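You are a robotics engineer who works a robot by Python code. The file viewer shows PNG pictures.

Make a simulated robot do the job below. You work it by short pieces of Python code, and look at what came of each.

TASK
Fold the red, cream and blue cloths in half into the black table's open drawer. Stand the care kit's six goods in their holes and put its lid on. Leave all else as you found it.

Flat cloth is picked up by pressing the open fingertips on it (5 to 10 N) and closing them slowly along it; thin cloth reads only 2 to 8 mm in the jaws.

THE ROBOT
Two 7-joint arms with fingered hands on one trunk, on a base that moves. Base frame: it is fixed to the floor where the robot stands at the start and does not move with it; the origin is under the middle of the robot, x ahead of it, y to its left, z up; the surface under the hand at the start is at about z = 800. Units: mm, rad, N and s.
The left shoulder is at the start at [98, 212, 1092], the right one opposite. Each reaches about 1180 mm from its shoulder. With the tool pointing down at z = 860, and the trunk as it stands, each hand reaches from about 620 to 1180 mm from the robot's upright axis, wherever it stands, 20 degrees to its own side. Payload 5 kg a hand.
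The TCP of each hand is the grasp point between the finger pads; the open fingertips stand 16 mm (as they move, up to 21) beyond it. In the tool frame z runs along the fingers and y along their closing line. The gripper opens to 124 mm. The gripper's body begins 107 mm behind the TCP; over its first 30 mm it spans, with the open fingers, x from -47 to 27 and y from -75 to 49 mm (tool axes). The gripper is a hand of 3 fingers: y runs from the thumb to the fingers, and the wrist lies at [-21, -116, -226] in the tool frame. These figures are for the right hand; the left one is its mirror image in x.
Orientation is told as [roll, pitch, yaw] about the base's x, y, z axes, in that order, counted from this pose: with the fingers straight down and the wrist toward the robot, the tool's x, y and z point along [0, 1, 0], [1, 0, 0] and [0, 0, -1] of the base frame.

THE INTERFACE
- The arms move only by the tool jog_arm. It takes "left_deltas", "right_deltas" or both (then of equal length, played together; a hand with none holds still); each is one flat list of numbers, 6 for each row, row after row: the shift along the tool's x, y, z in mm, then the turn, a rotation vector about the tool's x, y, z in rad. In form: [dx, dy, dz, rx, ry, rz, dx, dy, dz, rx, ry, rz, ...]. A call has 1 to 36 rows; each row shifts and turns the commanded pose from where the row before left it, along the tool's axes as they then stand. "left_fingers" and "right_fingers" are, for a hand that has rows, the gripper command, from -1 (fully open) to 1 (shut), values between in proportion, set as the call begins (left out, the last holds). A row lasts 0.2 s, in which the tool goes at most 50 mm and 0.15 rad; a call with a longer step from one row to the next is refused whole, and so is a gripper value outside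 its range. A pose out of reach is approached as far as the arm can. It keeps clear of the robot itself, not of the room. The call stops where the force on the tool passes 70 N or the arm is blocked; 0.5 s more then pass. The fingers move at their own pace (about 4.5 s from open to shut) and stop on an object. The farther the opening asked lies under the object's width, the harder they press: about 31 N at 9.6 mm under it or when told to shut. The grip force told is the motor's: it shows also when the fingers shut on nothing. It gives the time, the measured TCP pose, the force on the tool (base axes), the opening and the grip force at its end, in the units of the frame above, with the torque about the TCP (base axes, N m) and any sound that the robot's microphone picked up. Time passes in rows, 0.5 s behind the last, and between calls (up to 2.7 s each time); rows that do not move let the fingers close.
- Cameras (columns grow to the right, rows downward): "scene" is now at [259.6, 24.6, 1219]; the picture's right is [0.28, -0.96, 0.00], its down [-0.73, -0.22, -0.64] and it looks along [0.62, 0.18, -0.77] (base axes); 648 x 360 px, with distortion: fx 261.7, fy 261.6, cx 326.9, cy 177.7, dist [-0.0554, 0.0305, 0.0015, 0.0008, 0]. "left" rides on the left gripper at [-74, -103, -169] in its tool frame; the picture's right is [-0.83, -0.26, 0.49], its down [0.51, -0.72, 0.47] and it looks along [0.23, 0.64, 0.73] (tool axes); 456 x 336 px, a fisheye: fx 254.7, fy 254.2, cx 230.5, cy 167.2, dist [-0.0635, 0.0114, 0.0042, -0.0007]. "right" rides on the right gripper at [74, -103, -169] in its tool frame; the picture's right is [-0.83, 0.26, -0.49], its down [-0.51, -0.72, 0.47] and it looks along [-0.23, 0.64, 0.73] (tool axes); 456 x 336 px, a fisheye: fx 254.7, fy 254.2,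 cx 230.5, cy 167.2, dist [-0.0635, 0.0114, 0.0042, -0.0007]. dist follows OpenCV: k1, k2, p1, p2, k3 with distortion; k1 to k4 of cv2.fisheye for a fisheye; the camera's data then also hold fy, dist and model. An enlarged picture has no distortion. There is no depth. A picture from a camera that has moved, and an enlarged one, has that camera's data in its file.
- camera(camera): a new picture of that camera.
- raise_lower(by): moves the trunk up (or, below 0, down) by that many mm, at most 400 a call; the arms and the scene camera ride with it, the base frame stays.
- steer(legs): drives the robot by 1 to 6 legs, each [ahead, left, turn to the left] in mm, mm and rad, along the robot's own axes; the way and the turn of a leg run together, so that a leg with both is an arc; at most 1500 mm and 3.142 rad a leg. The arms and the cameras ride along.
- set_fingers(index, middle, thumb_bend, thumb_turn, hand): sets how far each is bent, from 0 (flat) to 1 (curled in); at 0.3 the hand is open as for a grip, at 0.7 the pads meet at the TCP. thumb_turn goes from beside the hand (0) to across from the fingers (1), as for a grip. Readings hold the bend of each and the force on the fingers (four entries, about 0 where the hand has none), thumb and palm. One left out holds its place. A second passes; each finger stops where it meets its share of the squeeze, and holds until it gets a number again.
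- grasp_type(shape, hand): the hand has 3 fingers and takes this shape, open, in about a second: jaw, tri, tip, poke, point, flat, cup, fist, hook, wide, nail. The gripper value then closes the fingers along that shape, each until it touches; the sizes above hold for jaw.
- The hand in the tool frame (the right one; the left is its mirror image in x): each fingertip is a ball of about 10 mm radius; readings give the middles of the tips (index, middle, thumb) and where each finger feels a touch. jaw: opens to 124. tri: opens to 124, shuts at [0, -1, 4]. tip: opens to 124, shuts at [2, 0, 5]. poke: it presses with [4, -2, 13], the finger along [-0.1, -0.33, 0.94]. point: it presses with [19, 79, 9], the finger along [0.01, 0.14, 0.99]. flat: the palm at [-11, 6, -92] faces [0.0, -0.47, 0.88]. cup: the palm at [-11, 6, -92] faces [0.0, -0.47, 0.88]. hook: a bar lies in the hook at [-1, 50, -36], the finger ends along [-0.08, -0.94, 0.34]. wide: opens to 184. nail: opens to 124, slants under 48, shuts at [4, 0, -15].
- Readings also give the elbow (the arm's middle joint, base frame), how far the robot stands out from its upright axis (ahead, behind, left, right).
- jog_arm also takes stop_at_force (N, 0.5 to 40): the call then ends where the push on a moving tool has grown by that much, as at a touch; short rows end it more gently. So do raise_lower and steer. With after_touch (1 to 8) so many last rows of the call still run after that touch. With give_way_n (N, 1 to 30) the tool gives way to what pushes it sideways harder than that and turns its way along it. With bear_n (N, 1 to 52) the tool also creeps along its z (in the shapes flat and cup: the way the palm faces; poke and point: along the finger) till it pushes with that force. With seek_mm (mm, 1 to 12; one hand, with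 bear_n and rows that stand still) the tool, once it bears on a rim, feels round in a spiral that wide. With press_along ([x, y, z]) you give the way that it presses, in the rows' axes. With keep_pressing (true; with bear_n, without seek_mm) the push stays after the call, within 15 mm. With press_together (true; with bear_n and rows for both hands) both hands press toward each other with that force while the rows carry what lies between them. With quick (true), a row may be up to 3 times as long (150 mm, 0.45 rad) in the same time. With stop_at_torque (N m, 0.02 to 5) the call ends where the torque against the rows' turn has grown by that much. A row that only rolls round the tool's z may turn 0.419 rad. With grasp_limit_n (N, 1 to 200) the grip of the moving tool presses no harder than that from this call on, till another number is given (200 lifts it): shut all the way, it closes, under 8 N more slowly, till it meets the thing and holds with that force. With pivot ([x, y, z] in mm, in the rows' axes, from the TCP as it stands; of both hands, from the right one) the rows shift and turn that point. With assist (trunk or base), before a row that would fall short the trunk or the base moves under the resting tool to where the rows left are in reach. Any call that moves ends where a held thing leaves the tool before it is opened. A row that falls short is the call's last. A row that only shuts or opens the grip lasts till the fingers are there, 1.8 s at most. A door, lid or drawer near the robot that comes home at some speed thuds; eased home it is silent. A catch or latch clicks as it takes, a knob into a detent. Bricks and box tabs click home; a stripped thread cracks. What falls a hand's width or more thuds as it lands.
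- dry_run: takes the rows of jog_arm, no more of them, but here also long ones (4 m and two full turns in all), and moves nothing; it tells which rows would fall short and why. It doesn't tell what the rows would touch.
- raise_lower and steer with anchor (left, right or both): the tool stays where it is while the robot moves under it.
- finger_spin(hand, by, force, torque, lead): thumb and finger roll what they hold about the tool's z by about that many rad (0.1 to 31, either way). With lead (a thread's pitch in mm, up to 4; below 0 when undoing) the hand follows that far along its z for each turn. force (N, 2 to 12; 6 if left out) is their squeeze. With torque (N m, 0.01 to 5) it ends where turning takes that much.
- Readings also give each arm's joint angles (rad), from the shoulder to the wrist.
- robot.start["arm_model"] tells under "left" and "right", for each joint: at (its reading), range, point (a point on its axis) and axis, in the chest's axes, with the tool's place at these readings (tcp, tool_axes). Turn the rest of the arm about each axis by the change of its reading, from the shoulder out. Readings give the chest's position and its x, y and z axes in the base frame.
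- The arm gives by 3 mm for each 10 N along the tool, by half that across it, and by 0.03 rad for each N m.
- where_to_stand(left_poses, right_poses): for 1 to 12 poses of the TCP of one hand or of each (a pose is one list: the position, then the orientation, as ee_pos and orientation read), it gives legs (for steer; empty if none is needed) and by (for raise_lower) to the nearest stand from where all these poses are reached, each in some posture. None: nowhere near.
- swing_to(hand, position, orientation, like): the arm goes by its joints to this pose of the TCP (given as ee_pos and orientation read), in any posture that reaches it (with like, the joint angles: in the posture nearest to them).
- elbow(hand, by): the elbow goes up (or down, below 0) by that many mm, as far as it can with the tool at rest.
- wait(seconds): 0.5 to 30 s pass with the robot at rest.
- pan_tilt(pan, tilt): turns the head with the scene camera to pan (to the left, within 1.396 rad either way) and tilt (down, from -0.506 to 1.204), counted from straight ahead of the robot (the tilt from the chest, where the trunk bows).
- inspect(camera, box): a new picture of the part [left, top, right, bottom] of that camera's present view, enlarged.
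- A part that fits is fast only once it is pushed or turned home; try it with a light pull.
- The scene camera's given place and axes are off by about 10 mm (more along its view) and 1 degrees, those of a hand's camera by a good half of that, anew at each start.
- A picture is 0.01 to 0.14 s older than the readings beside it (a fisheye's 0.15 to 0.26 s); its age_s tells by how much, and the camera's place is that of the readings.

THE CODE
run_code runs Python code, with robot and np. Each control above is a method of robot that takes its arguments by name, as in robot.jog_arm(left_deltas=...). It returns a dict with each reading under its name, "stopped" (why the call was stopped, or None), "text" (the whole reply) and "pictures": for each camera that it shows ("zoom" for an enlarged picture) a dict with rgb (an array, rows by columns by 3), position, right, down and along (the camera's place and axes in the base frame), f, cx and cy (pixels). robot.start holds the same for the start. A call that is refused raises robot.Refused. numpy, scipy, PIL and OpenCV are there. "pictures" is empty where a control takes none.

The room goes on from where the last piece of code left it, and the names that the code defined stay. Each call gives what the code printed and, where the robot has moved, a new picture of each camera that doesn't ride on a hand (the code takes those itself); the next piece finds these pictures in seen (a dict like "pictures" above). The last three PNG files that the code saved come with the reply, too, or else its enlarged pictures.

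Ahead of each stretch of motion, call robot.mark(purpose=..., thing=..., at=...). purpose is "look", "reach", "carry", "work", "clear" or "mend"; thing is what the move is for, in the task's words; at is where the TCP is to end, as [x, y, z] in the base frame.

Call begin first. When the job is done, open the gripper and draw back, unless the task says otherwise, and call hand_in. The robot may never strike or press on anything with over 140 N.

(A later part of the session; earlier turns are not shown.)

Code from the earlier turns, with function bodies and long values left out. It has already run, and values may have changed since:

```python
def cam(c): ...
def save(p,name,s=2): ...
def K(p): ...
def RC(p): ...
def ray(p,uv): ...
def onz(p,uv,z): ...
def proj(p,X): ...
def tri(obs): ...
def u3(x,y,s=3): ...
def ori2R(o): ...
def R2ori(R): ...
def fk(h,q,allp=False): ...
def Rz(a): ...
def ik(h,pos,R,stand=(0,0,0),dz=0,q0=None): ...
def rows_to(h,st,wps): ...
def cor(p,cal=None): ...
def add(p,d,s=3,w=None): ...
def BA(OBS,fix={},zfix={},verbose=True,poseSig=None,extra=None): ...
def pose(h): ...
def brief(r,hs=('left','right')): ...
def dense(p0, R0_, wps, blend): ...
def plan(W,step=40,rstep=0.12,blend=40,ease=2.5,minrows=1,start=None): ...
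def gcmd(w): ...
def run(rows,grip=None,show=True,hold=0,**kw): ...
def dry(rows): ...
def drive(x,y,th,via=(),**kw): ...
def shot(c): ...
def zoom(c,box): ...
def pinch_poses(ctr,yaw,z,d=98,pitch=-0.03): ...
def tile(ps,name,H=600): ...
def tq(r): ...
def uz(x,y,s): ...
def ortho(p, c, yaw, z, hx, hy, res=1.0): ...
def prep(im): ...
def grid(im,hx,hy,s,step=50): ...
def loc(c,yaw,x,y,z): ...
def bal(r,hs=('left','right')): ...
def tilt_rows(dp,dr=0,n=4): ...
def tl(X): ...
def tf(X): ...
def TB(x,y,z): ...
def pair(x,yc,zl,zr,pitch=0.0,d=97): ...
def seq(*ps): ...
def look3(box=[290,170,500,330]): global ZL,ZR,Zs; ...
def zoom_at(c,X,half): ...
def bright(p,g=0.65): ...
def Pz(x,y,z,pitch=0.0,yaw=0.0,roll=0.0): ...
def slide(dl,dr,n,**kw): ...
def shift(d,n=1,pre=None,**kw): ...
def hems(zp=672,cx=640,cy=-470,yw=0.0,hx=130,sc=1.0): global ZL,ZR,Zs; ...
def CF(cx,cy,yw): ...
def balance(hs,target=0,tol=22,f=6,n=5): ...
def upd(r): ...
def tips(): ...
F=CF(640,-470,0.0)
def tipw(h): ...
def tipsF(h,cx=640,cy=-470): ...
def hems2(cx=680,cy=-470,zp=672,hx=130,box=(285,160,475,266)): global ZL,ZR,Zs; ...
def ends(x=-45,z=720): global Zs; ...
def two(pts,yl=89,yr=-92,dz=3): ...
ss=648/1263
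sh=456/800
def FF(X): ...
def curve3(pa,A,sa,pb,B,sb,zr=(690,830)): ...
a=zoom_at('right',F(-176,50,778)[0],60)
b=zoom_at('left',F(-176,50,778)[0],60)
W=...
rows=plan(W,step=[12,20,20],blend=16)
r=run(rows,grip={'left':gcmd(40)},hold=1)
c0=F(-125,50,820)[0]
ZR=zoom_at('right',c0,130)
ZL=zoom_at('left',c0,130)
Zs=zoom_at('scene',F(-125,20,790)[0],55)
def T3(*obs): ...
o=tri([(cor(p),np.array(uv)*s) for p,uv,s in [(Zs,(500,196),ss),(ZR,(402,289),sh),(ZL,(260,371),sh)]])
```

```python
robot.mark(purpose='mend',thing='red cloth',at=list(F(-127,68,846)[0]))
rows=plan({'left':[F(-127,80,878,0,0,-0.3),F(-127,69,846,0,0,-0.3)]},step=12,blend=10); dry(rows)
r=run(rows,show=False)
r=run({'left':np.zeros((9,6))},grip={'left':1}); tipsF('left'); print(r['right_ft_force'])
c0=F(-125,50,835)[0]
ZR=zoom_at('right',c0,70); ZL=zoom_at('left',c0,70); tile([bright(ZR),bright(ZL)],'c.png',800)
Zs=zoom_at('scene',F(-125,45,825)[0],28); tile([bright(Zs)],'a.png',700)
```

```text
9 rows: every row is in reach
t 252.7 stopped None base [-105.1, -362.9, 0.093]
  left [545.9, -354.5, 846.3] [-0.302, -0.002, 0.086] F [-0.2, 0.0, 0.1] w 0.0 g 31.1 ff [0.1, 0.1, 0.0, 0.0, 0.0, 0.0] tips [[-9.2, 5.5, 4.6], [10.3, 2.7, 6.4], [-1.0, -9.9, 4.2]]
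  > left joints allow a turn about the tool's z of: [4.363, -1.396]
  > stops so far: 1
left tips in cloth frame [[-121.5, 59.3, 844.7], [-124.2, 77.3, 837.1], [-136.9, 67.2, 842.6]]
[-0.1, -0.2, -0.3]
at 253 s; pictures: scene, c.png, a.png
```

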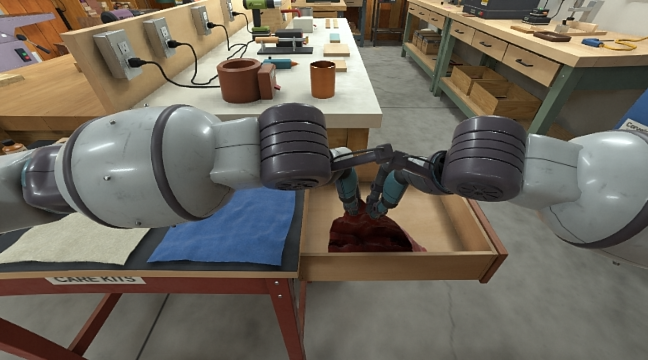

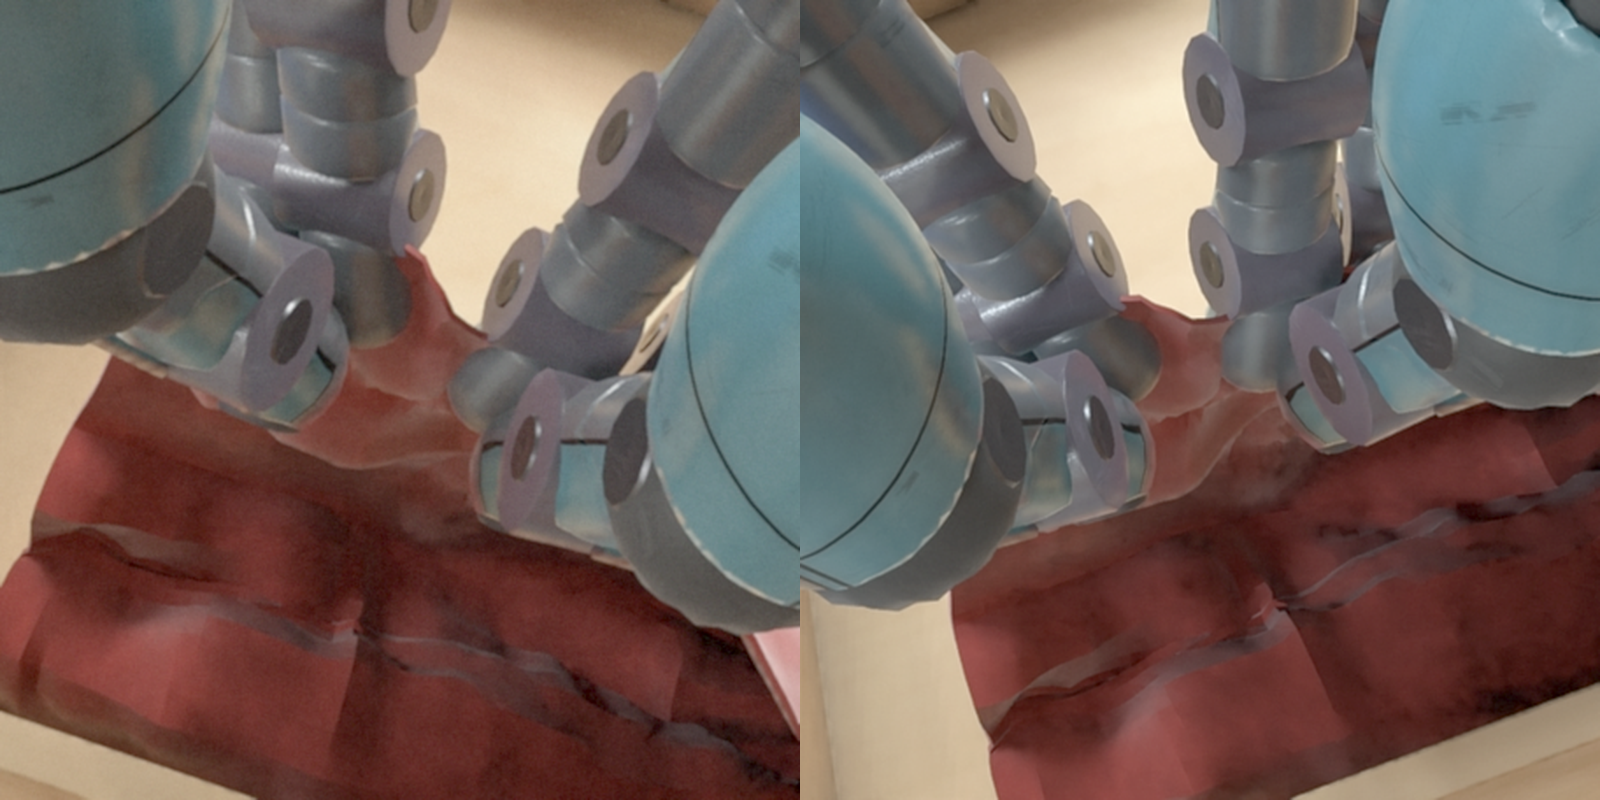

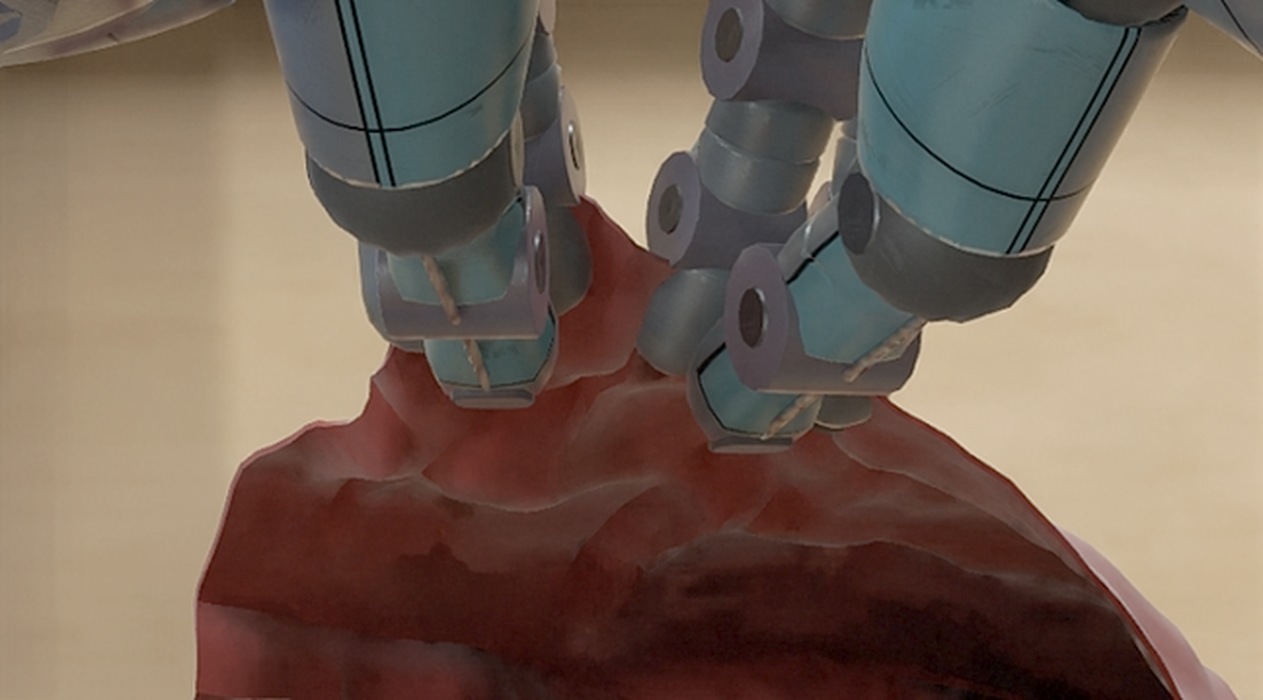

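```python
robot.mark(purpose='mend',thing='red cloth',at=list(F(-50,70,1020)[0]))
r=run({'right':np.zeros((4,6))},grip={'right':gcmd(34)},show=False)
W={'right':[F(-125,0,872,0,0,0.4),F(-100,-110,900,0,0,0.7),F(-70,-170,900,0,0,0.9)],'left':[F(-127,72,850,0,0,-0.3),F(-95,75,930,0,0,-0.3),F(-50,75,1020,0,0,-0.3)]}
rows=plan(W,step=[14,24,24],blend=20); dry(rows)
r=run(rows,grip={'right':gcmd(56)},hold=3)
c0=F(-50,10,860)[0]
ZR=zoom_at('right',c0,160); ZL=zoom_at('left',c0,160); tile([bright(ZR),bright(ZL)],'c.png',800)
Zs=zoom_at('scene',F(-50,20,860)[0],80); tile([bright(Zs)],'a.png',700)
```

```text
15 rows: every row is in reach
t 258.2 stopped None base [-105.0, -362.9, 0.093]
  right [623.8, -588.0, 898.8] [0.897, -0.001, 0.094] F [0.0, -0.1, -0.2] w 53.3 g 0.0 ff [0.1, 0.1, 0.1, 0.1, 0.1, 0.0] tips [[7.9, 37.2, 5.0], [-14.9, 37.8, 5.1], [-0.5, -39.3, 4.4]]
  left [622.6, -342.3, 1019.9] [-0.3, -0.002, 0.086] F [0.1, 0.2, 0.2] w 0.0 g 30.8 ff [0.1, 0.1, 0.0, 0.0, 0.0, 0.0] tips [[-9.2, 5.5, 4.6], [10.3, 2.7, 6.4], [-1.0, -9.9, 4.2]]
  > left joints allow a turn about the tool's z of: [4.014, -2.443]
  > right joints allow a turn about the tool's z of: [2.618, 0.0]
  > stops so far: 1
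at 259 s; pictures: scene, c.png, a.png
```

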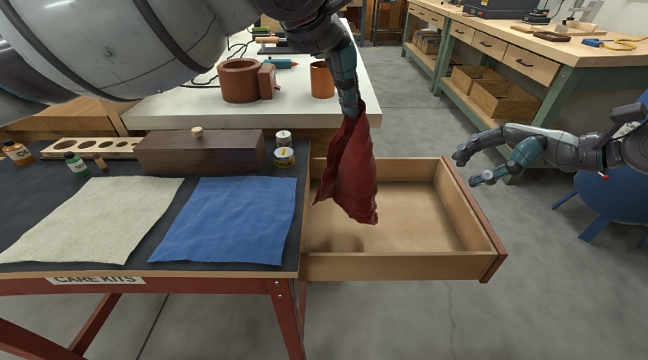

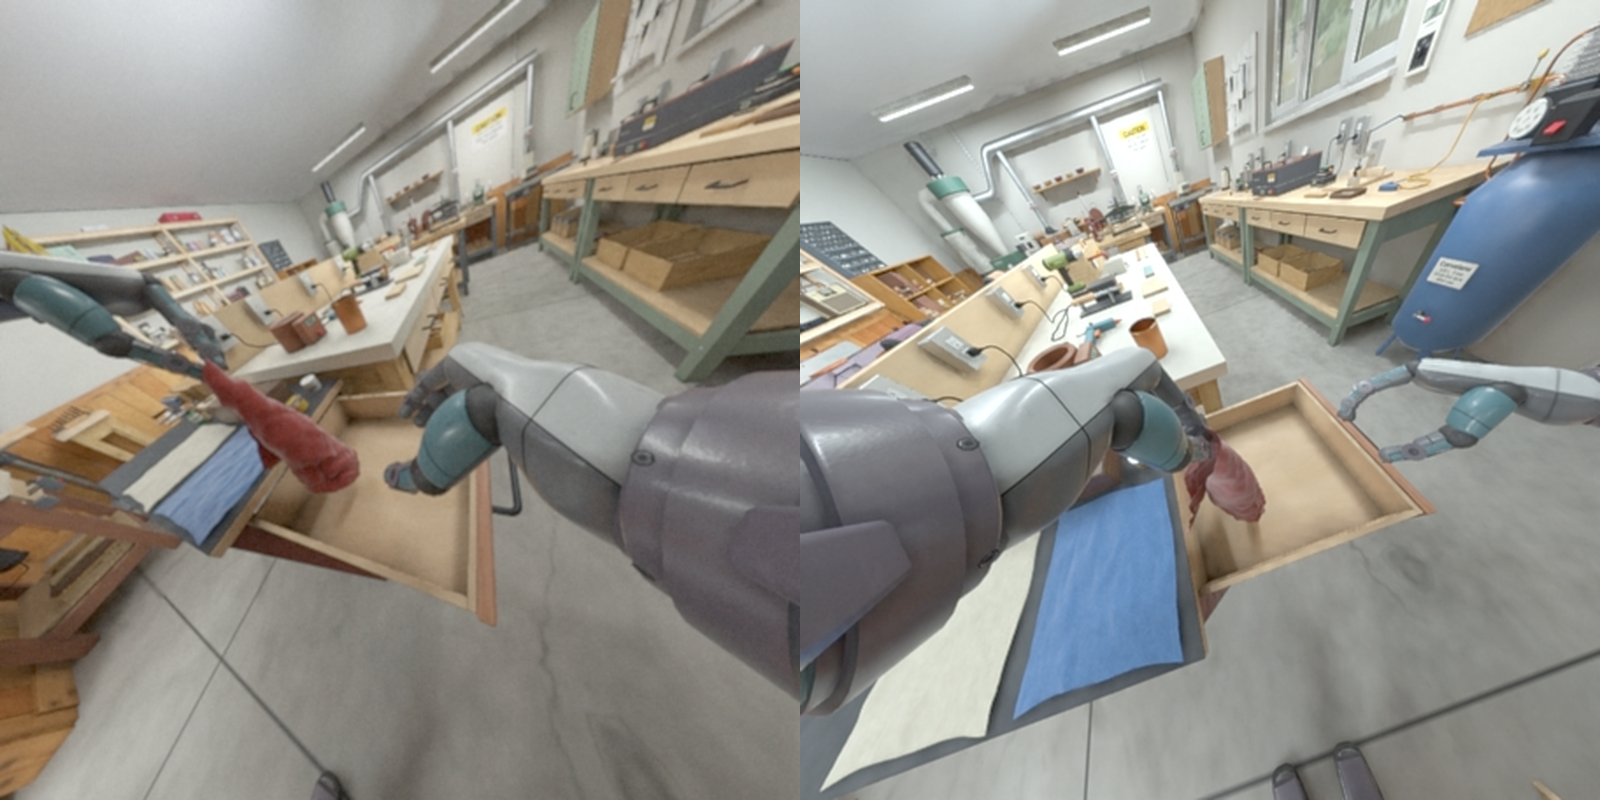

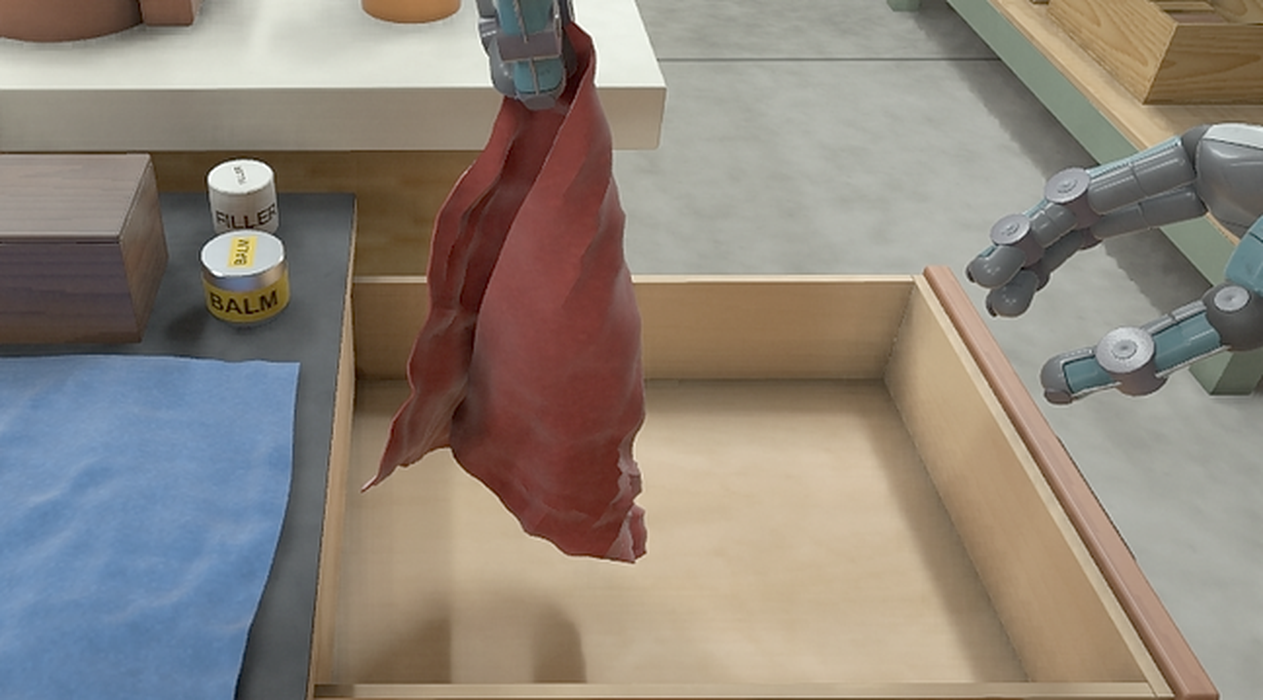

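```python
c0=F(-70,75,810)[0]
ZR=zoom_at('right',c0,60); ZL=zoom_at('left',c0,45); tile([bright(ZR),bright(ZL)],'c.png',800)
Zs=zoom_at('scene',F(-65,80,820)[0],36); tile([bright(Zs)],'a.png',700)
for p in (Zs,ZR,ZL): print(FF(cor(p)['position']))
```

```text
[-495.2  120.1 1220.5]
[-171.7 -254.5 1063.8]
[-152.3   57.4 1206.6]
at 261 s; pictures: c.png, a.png
```

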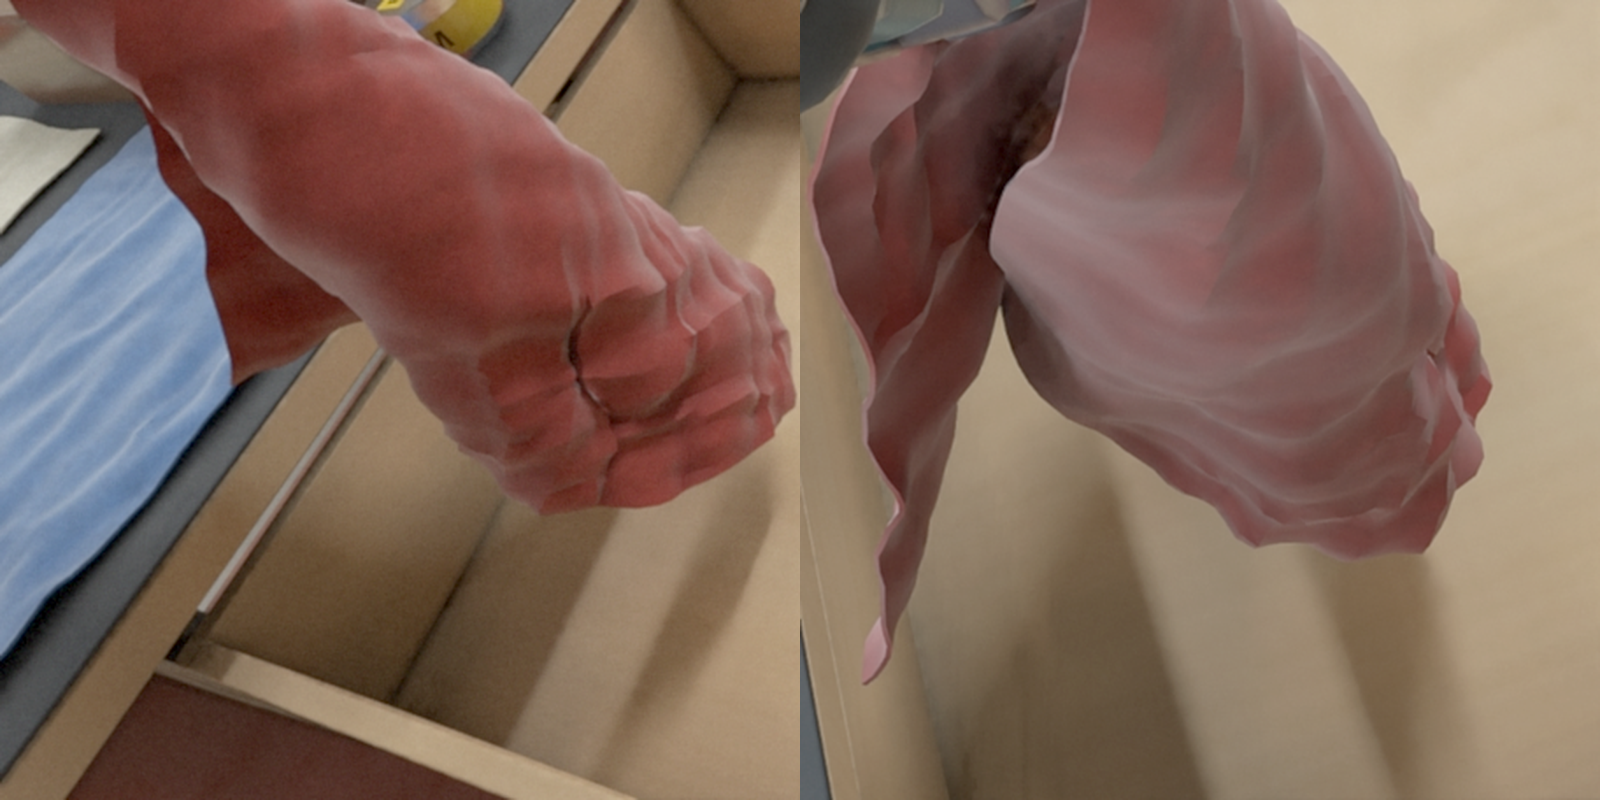

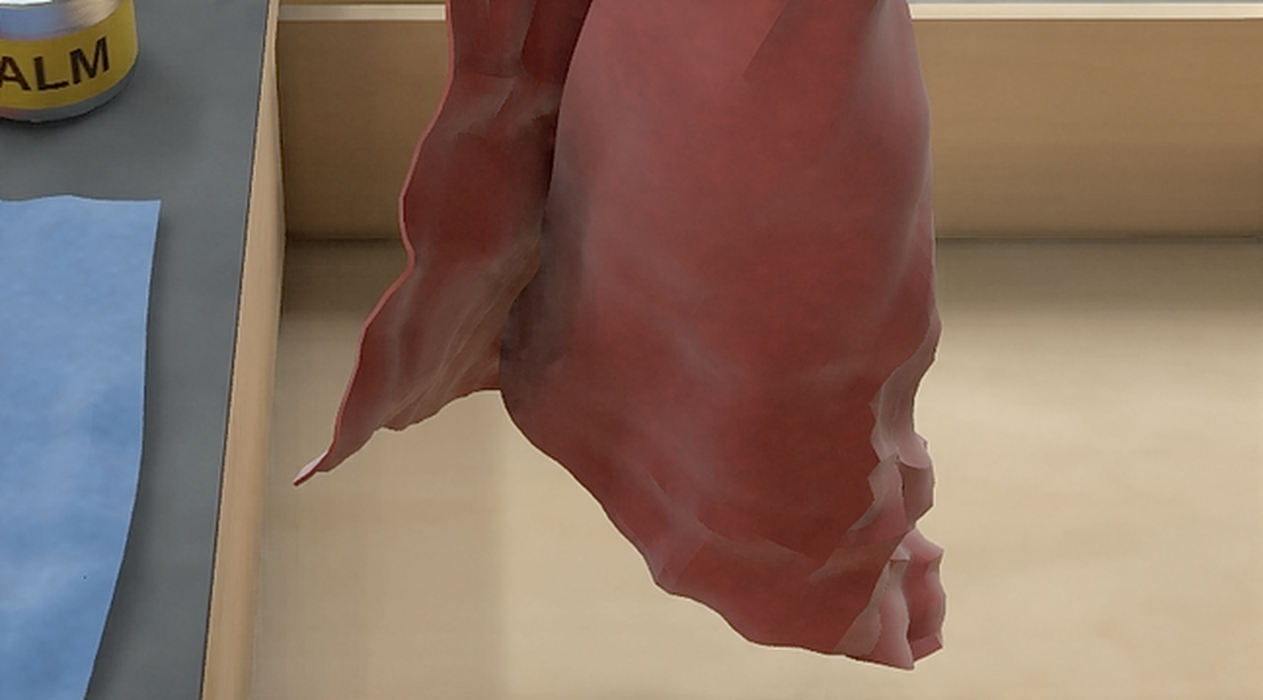

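```python
robot.mark(purpose='mend',thing='red cloth',at=list(F(-20,20,1050)[0]))
W={'left':[F(-20,20,1050,0,1.5,-0.15)],'right':[F(-90,-230,880,0,0,1.1)]}
rows=plan(W,step=20,rstep=0.12); dry(rows)
r=run(rows,hold=5)
c0=F(-20,20,880)[0]
ZR=zoom_at('right',c0,110); ZL=zoom_at('left',c0,70); tile([bright(ZR),bright(ZL)],'c.png',800)
Zs=zoom_at('scene',F(-20,20,890)[0],62); tile([bright(Zs)],'a.png',700)
for p in (Zs,ZR,ZL): print(FF(cor(p)['position']))
```

```text
16 rows: every row is in reach
t 265.4 stopped None base [-105.0, -362.9, 0.093]
  left [656.9, -394.4, 1049.3] [-0.146, -0.004, 1.588] F [-0.2, 0.4, 0.4] w 0.0 g 31.3 ff [0.0, 0.0, 0.0, 0.0, 0.0, 0.0] tips [[-9.2, 4.4, 4.8], [10.6, 3.2, 4.9], [-2.8, -10.4, 4.3]]
  right [609.4, -649.9, 880.4] [1.103, 0.0, 0.089] F [0.0, -0.1, -0.2] w 53.3 g 0.1 ff [0.0, 0.1, 0.0, 0.0, 0.1, 0.1] tips [[7.9, 37.2, 5.0], [-14.9, 37.8, 5.1], [-0.5, -39.3, 4.4]]
  > left joints allow a turn about the tool's z of: [5.411, -0.698]
  > right joints allow a turn about the tool's z of: [0.0, -0.175]
  > stops so far: 1
[-495.1  120.1 1220.2]
[-191.6 -346.5 1024.4]
[  18.4  -86.1 1231.2]
at 266 s; pictures: scene, c.png, a.png
```

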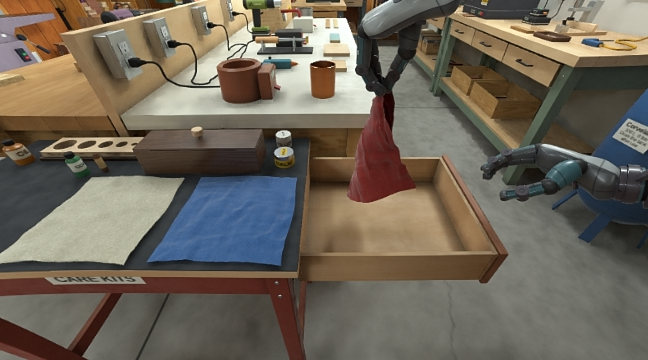

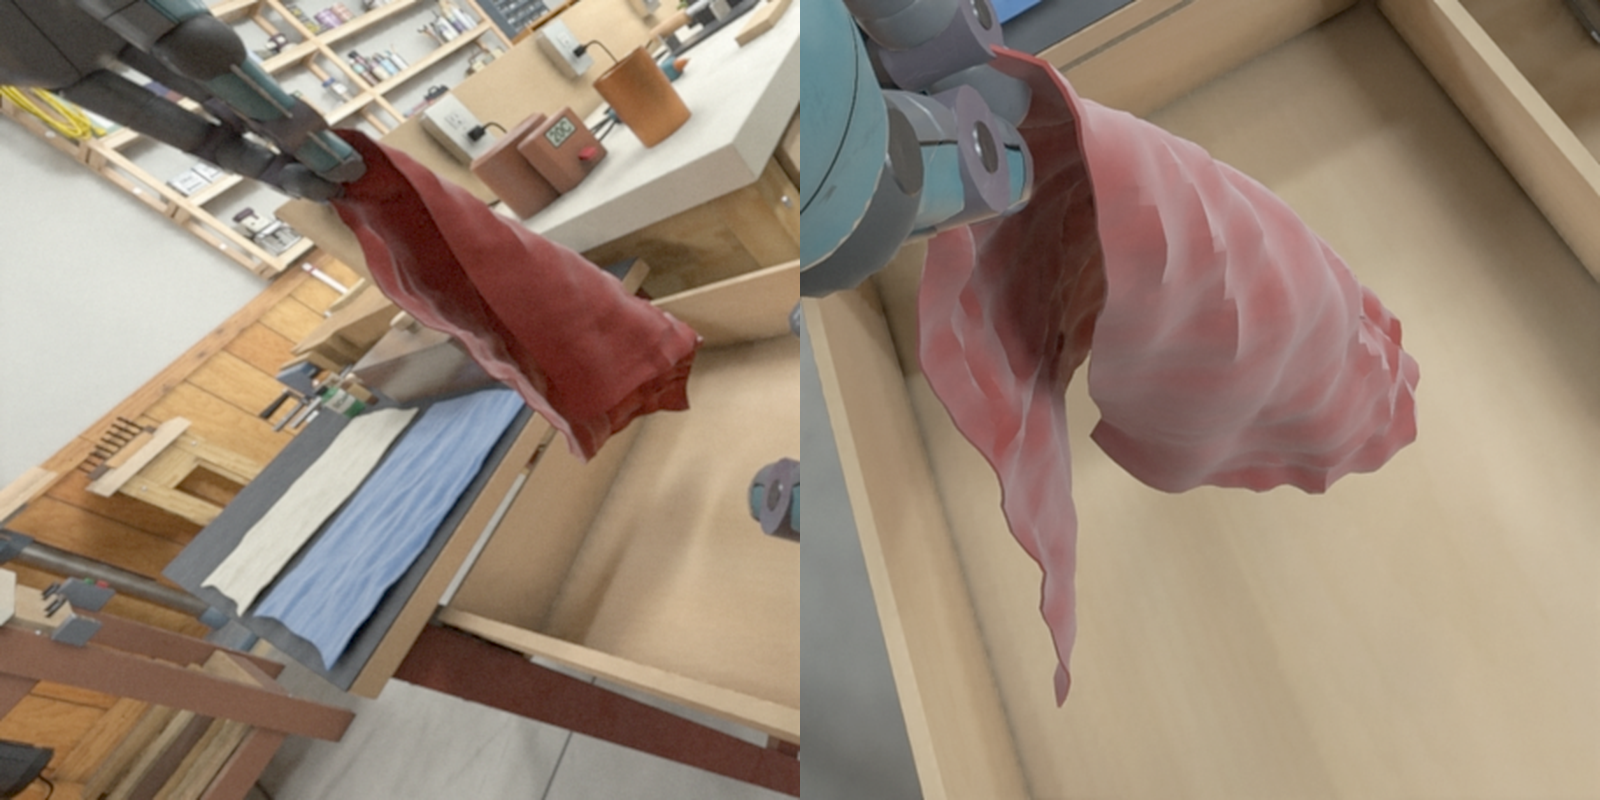

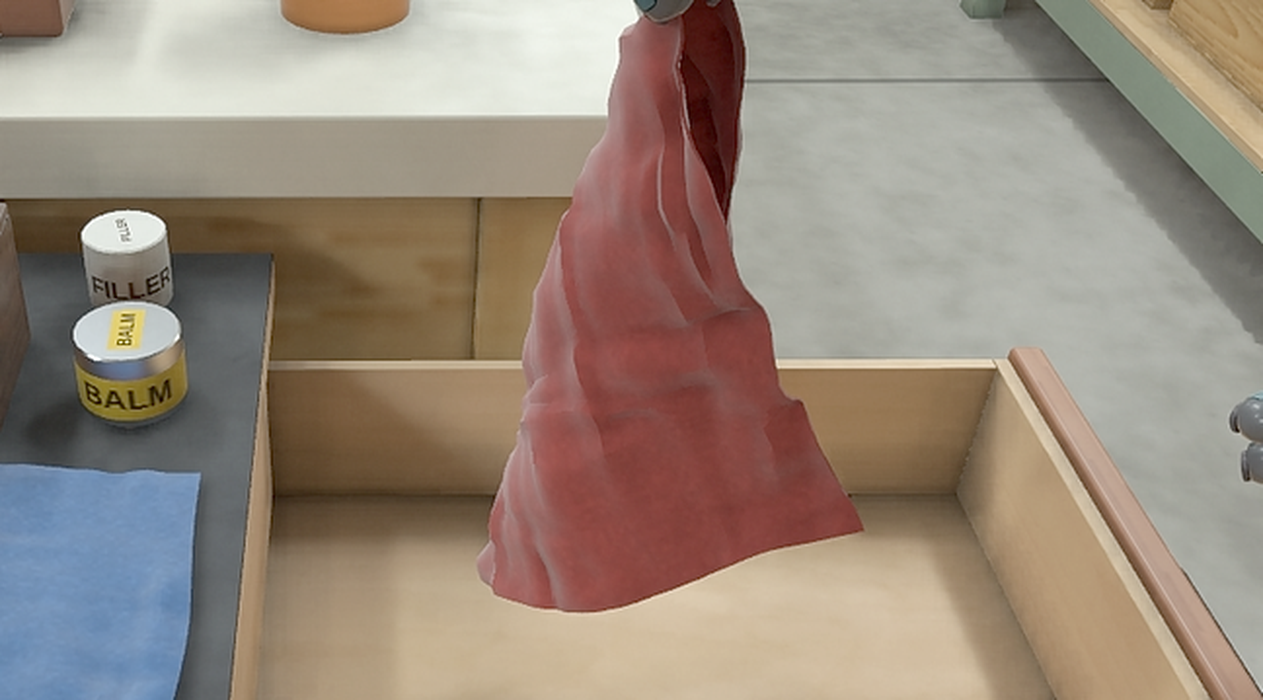

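```python
T3((Zs,(863,530),ss),(ZR,(587,462),sh),(ZL,(260,707),sh))
T3((ZR,(690,408),sh),(ZL,(290,433),sh))
T3((ZR,(700,340),sh),(ZL,(525,492),sh))
T3((ZR,(690,408),sh),(ZL,(525,492),sh))
c0=F(-10,0,800)[0]
Z2=zoom_at('right',c0,40); Z3=zoom_at('left',c0,40); tile([bright(Z2),bright(Z3)],'c.png',900)
```

```text
[-97.3 -61.7 860. ] (array([4.7, 5.9, 2.7]),)
[-42.5  -9.5 792. ] (array([34.8, 34.8]),)
[ 11.2 -46.7 818.8] (array([11.1, 11.1]),)
[ -6.5 -30.  776.5] (array([8.9, 8.9]),)
at 266 s; pictures: c.png
```

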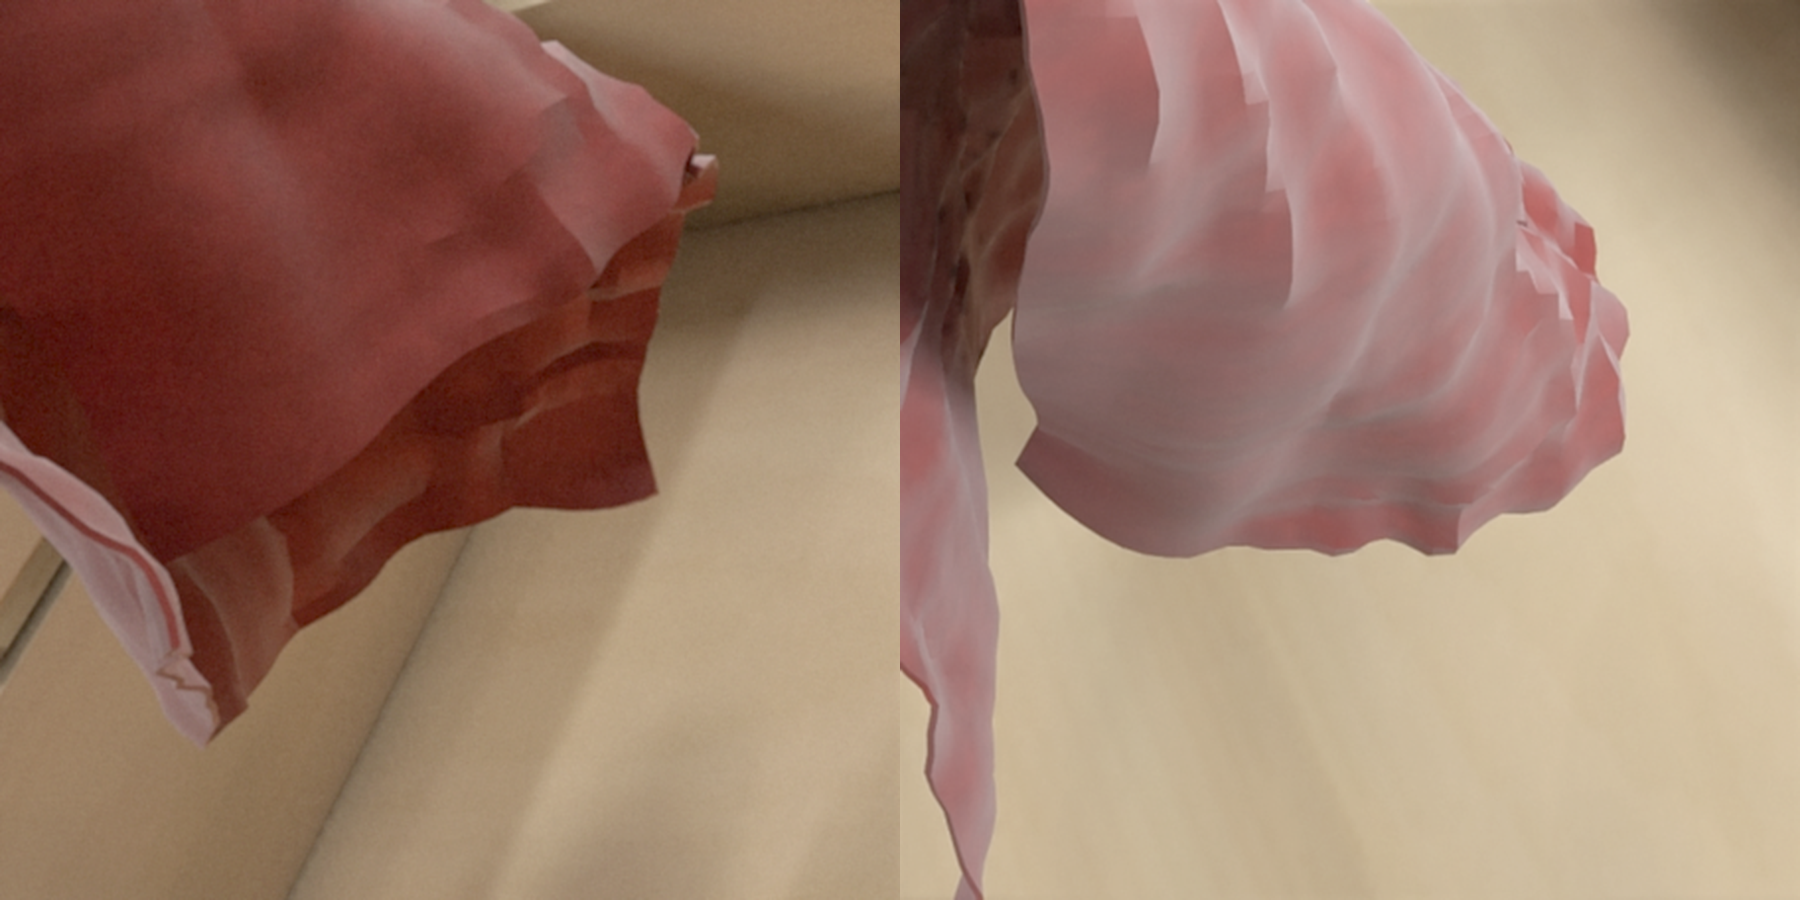

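```python
ZL=zoom_at('left',F(-20,20,880)[0],70); ZR=zoom_at('right',F(-20,20,880)[0],110); Zs=zoom_at('scene',F(-20,20,890)[0],62)
tile([bright(ZR),bright(ZL)],'c.png',800); tile([bright(Zs)],'a.png',700)
P0=pose('left')[0]
def atdist(p,uv,s,d):
    q=cor(p); X=np.array([onz(q,np.array(uv)*s,z) for z in np.arange(700,1050,0.5)]); e=np.abs(np.linalg.norm(X-P0,axis=1)-d); return FF(X[e.argmin()])
print('A corner',[atdist(ZL,(290,433),sh,d) for d in (205,220,235)])
print('B corner',[atdist(ZL,(260,707),sh,d) for d in (205,220,235)])
curve3(ZR,[(385,165),(420,205),(460,260),(490,310),(510,350)],sh,ZL,[(278,110),(290,180),(303,260),(300,310),(288,360),(295,405),(290,433)],sh,zr=(780,1060))
```

```text
A corner [array([-58.4,   1.4, 849. ]), array([-61.4,   4.8, 834. ]), array([-64.4,   8.3, 819. ])]
B corner [array([-90.1, -64.4, 876. ]), array([-95. , -63.4, 860. ]), array([-99.8, -62.5, 844.5])]
(385, 165) [   0.2   15.1 1032.5] 3.3
(420, 205) [  -4.6   16.3 1004.5] 0.6
(460, 260) [-10.2  28.9 964. ] 0.5
(490, 310) [-11.3  59.3 920.5] 0.3
(510, 350) [-11.6  95.7 878.5] 0.9
at 266 s; pictures: c.png, a.png
```

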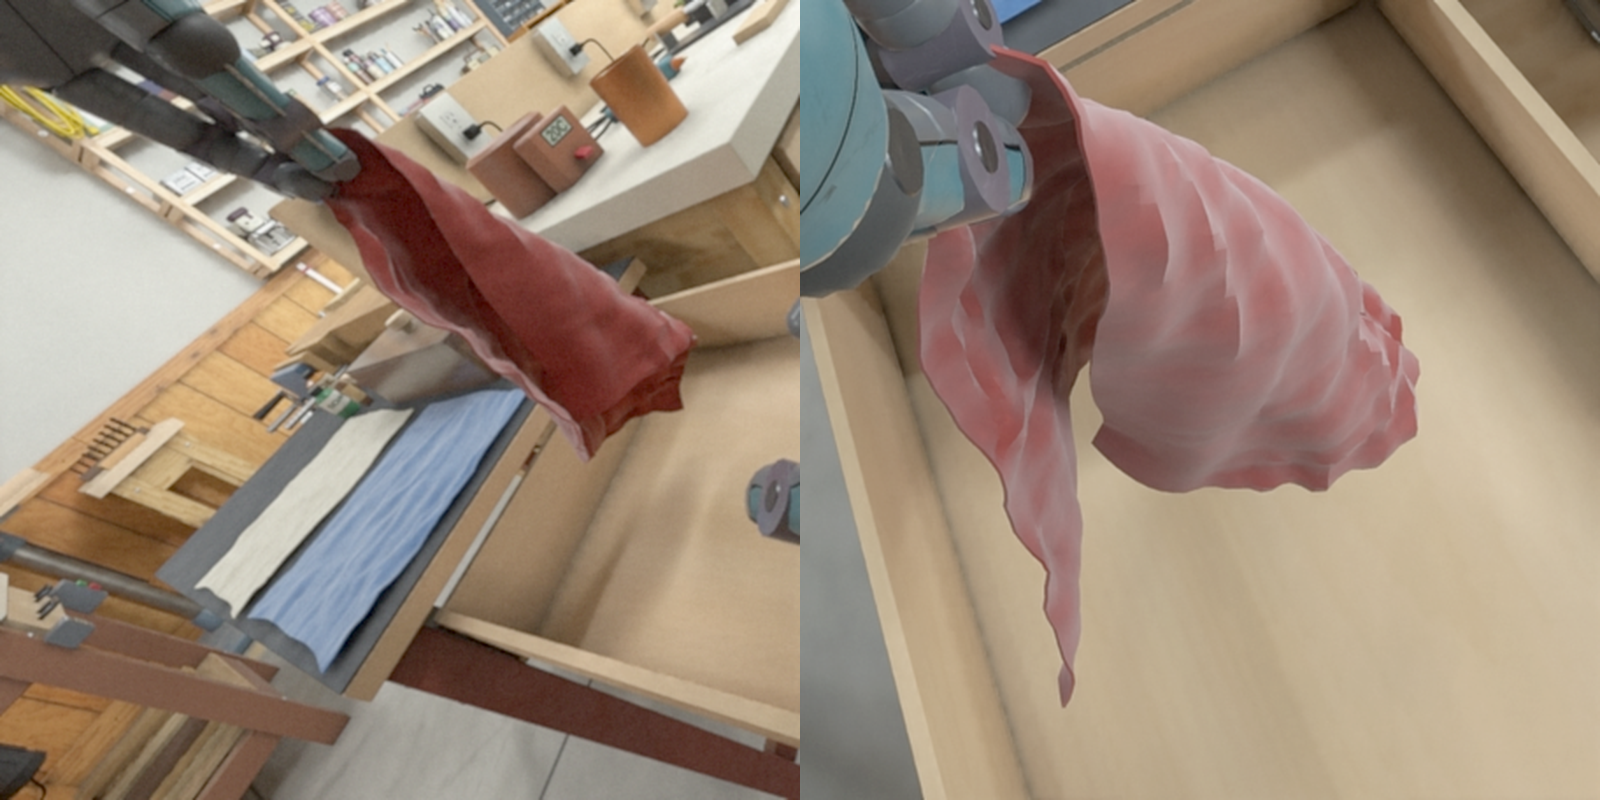

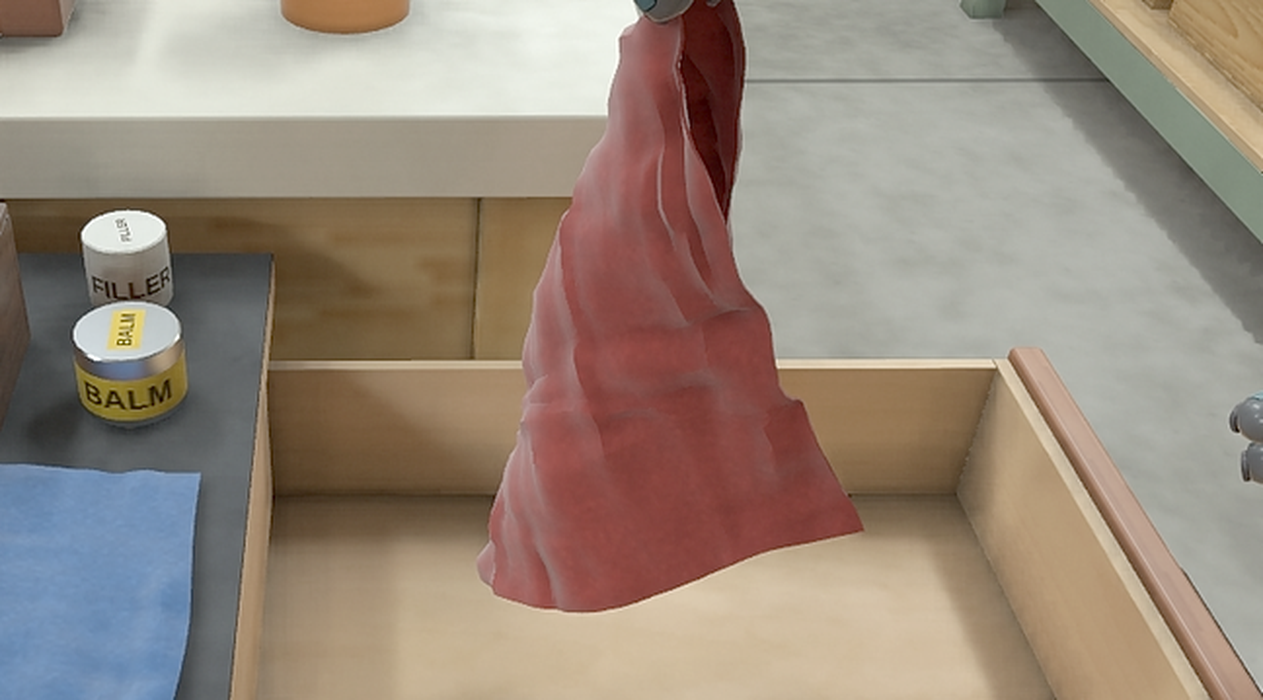

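```python
robot.mark(purpose='mend',thing='red cloth',at=list(F(-25,-115,872)[0]))
rows=plan({'right':[F(-22,-115,872,0,0,1.4)]},step=22); dry(rows)
r=run(rows,grip={'right':gcmd(34)},hold=1)
c0=F(-40,0,890)[0]
ZL=zoom_at('left',c0,60); ZR=zoom_at('right',c0,90); tile([bright(ZR),bright(ZL)],'c.png',800)
for p in (ZR,ZL): print(FF(cor(p)['position']))
```

```text
9 rows: every row is in reach
t 268.4 stopped None base [-105.1, -362.9, 0.093]
  right [666.5, -529.2, 871.7] [1.405, 0.0, 0.082] F [-0.1, -0.2, -0.3] w 32.9 g 0.0 ff [0.0, 0.0, 0.0, 0.1, 0.0, 0.0] tips [[7.5, 27.3, 5.3], [-14.8, 26.7, 4.9], [-0.1, -27.1, 3.9]]
  > right joints allow a turn about the tool's z of: [3.142, -2.967]
  > stops so far: 1
[-125.1 -268.5  974.6]
[  18.5  -86.2 1231.1]
at 268 s; pictures: scene, c.png
```

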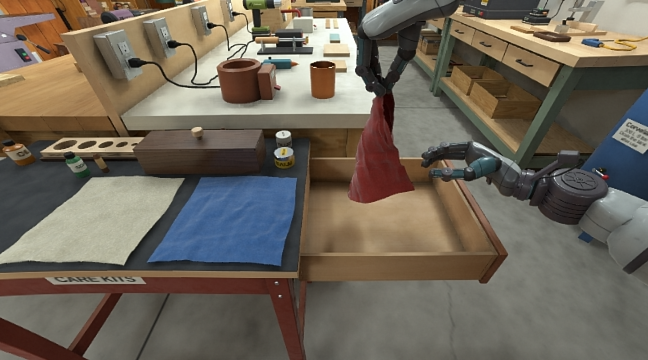

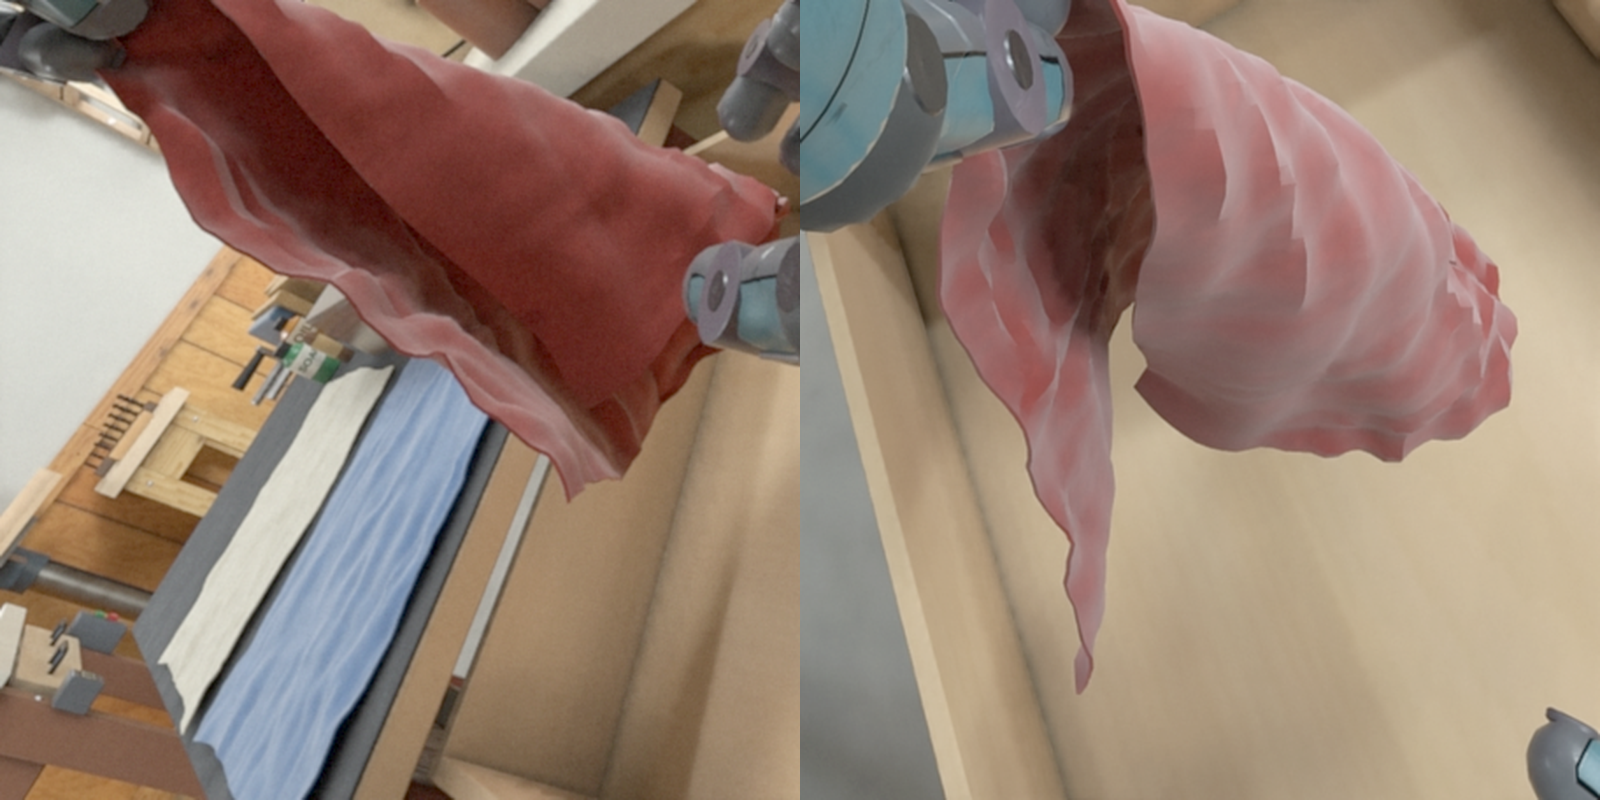

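```python
T3((ZR,(580,407),sh),(ZL,(335,387),sh))
T3((ZR,(570,502),sh),(ZL,(280,693),sh))
Ahem=[(318,0),(333,80),(345,160),(355,220),(340,270),(333,310),(337,345),(347,365),(335,387)]
curve3(ZR,[(280,75),(330,140),(390,215),(450,260),(500,305),(540,350),(560,385),(580,407)],sh,ZL,Ahem,sh,zr=(780,1060))
print('side edge')
curve3(ZR,[(195,220),(270,272),(330,283),(400,350),(445,362),(500,425),(550,460)],sh,ZL,[(148,180),(142,300),(180,370),(222,425),(232,470),(272,540),(265,580),(292,660),(280,693)],sh,zr=(780,1060))
print('bottom edge of A flap')
curve3(ZR,[(610,398),(640,380),(665,350),(685,320)],sh,ZL,[(335,387),(375,425),(420,448),(480,450),(530,457),(595,460)],sh,zr=(760,900))
Z2=zoom_at('right',F(-55,0,850)[0],35); tile([bright(Z2)],'c.png',800)
```

```text
[-61.9   3.8 844.6] (array([1.9, 1.9]),)
[-98.7 -59.7 867.9] (array([0.9, 0.9]),)
(280, 75) [ -3.4  27.4 998.5] 0.4
(330, 140) [-10.   41.3 970.5] 9.3
(390, 215) [-43.1 -17.4 943. ] 9.4
(450, 260) [-45.2 -13.2 918. ] 1.5
(500, 305) [-45.2   4.4 890. ] 0.1
(540, 350) [-54.5  -3.  871.5] 0.1
(560, 385) [-60.9   0.7 857.5] 6.5
(580, 407) [-63.5   4.6 845. ] 7.0
side edge
(195, 220) [-65.5   0.4 987.5] 8.1
(270, 272) [-62.   34.5 960. ] 0.5
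(330, 283) [-67.7 -13.6 946.5] 1.2
(400, 350) [-75.7 -13.6 918. ] 0.2
(445, 362) [-79.  -42.  911.5] 0.6
(500, 425) [-84.3 -24.3 882. ] 0.7
(550, 460) [-92.7 -59.2 878. ] 0.3
bottom edge of A flap
(610, 398) [-57.9  -2.2 838. ] 0.3
(640, 380) [-50.6 -13.4 834.5] 0.2
(665, 350) [-39.6 -21.6 833. ] 0.4
(685, 320) [-28.3 -27.3 832. ] 0.8
at 268 s; pictures: c.png
```

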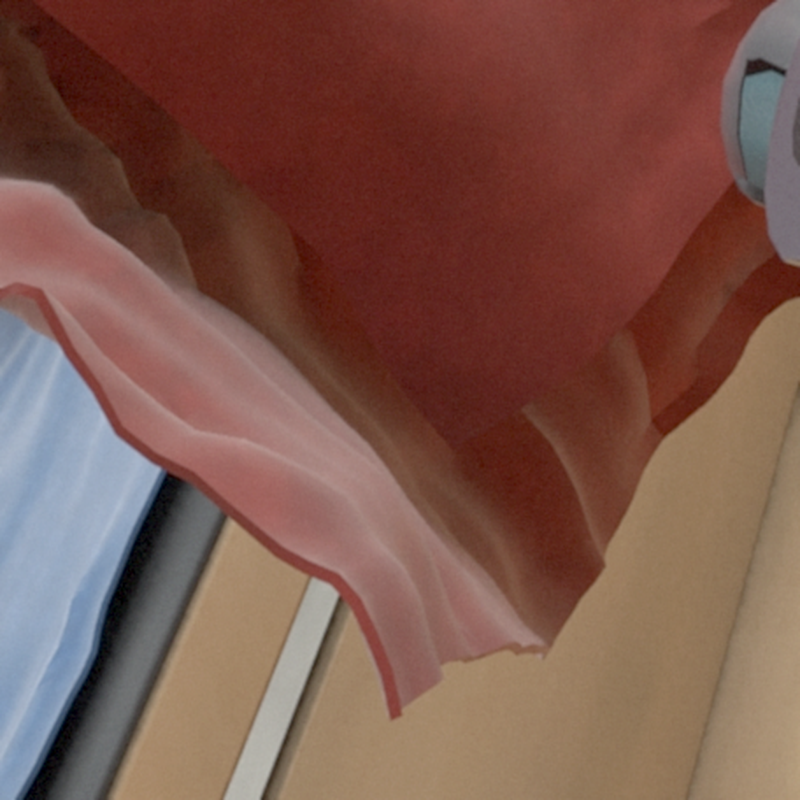

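```python
Rg=F(0,0,0,0,-0.6,1.0)[1]
def byThumb(T,R,w=70): return (F(*T)[0]-R@np.array([0,-(w/2+10.5),3.5]),R)
robot.mark(purpose='mend',thing='red cloth',at=list(byThumb((-56,14,887),Rg)[0]))
rows=plan({'right':[byThumb((-68,-70,893),Rg),byThumb((-62,-5,889),Rg),byThumb((-56,14,887),Rg)]},step=[16,14,8],rstep=0.1,blend=10); dry(rows)
r=run(rows,grip={'right':gcmd(70)},hold=2); tipsF('right')
c0=F(-45,0,880)[0]
ZL=zoom_at('left',c0,55); ZR=zoom_at('right',c0,80); tile([bright(ZR),bright(ZL)],'c.png',800)
```

```text
17 rows: every row is in reach
t 273.6 stopped None base [-105.0, -362.9, 0.093]
  right [659.8, -428.3, 889.2] [0.997, -0.002, -0.513] F [0.2, -0.2, -0.5] w 68.1 g 0.2 ff [0.1, 0.0, 0.1, 0.0, 0.0, 0.1] tips [[7.1, 44.6, 4.4], [-15.9, 44.5, 5.2], [0.3, -46.1, 4.4]]
  > right joints allow a turn about the tool's z of: [1.571, -6.283]
  > stops so far: 1
right tips in cloth frame [[21.2, -33.0, 892.9], [14.4, -42.7, 873.1], [-55.8, 15.2, 887.0]]
at 274 s; pictures: scene, c.png
```

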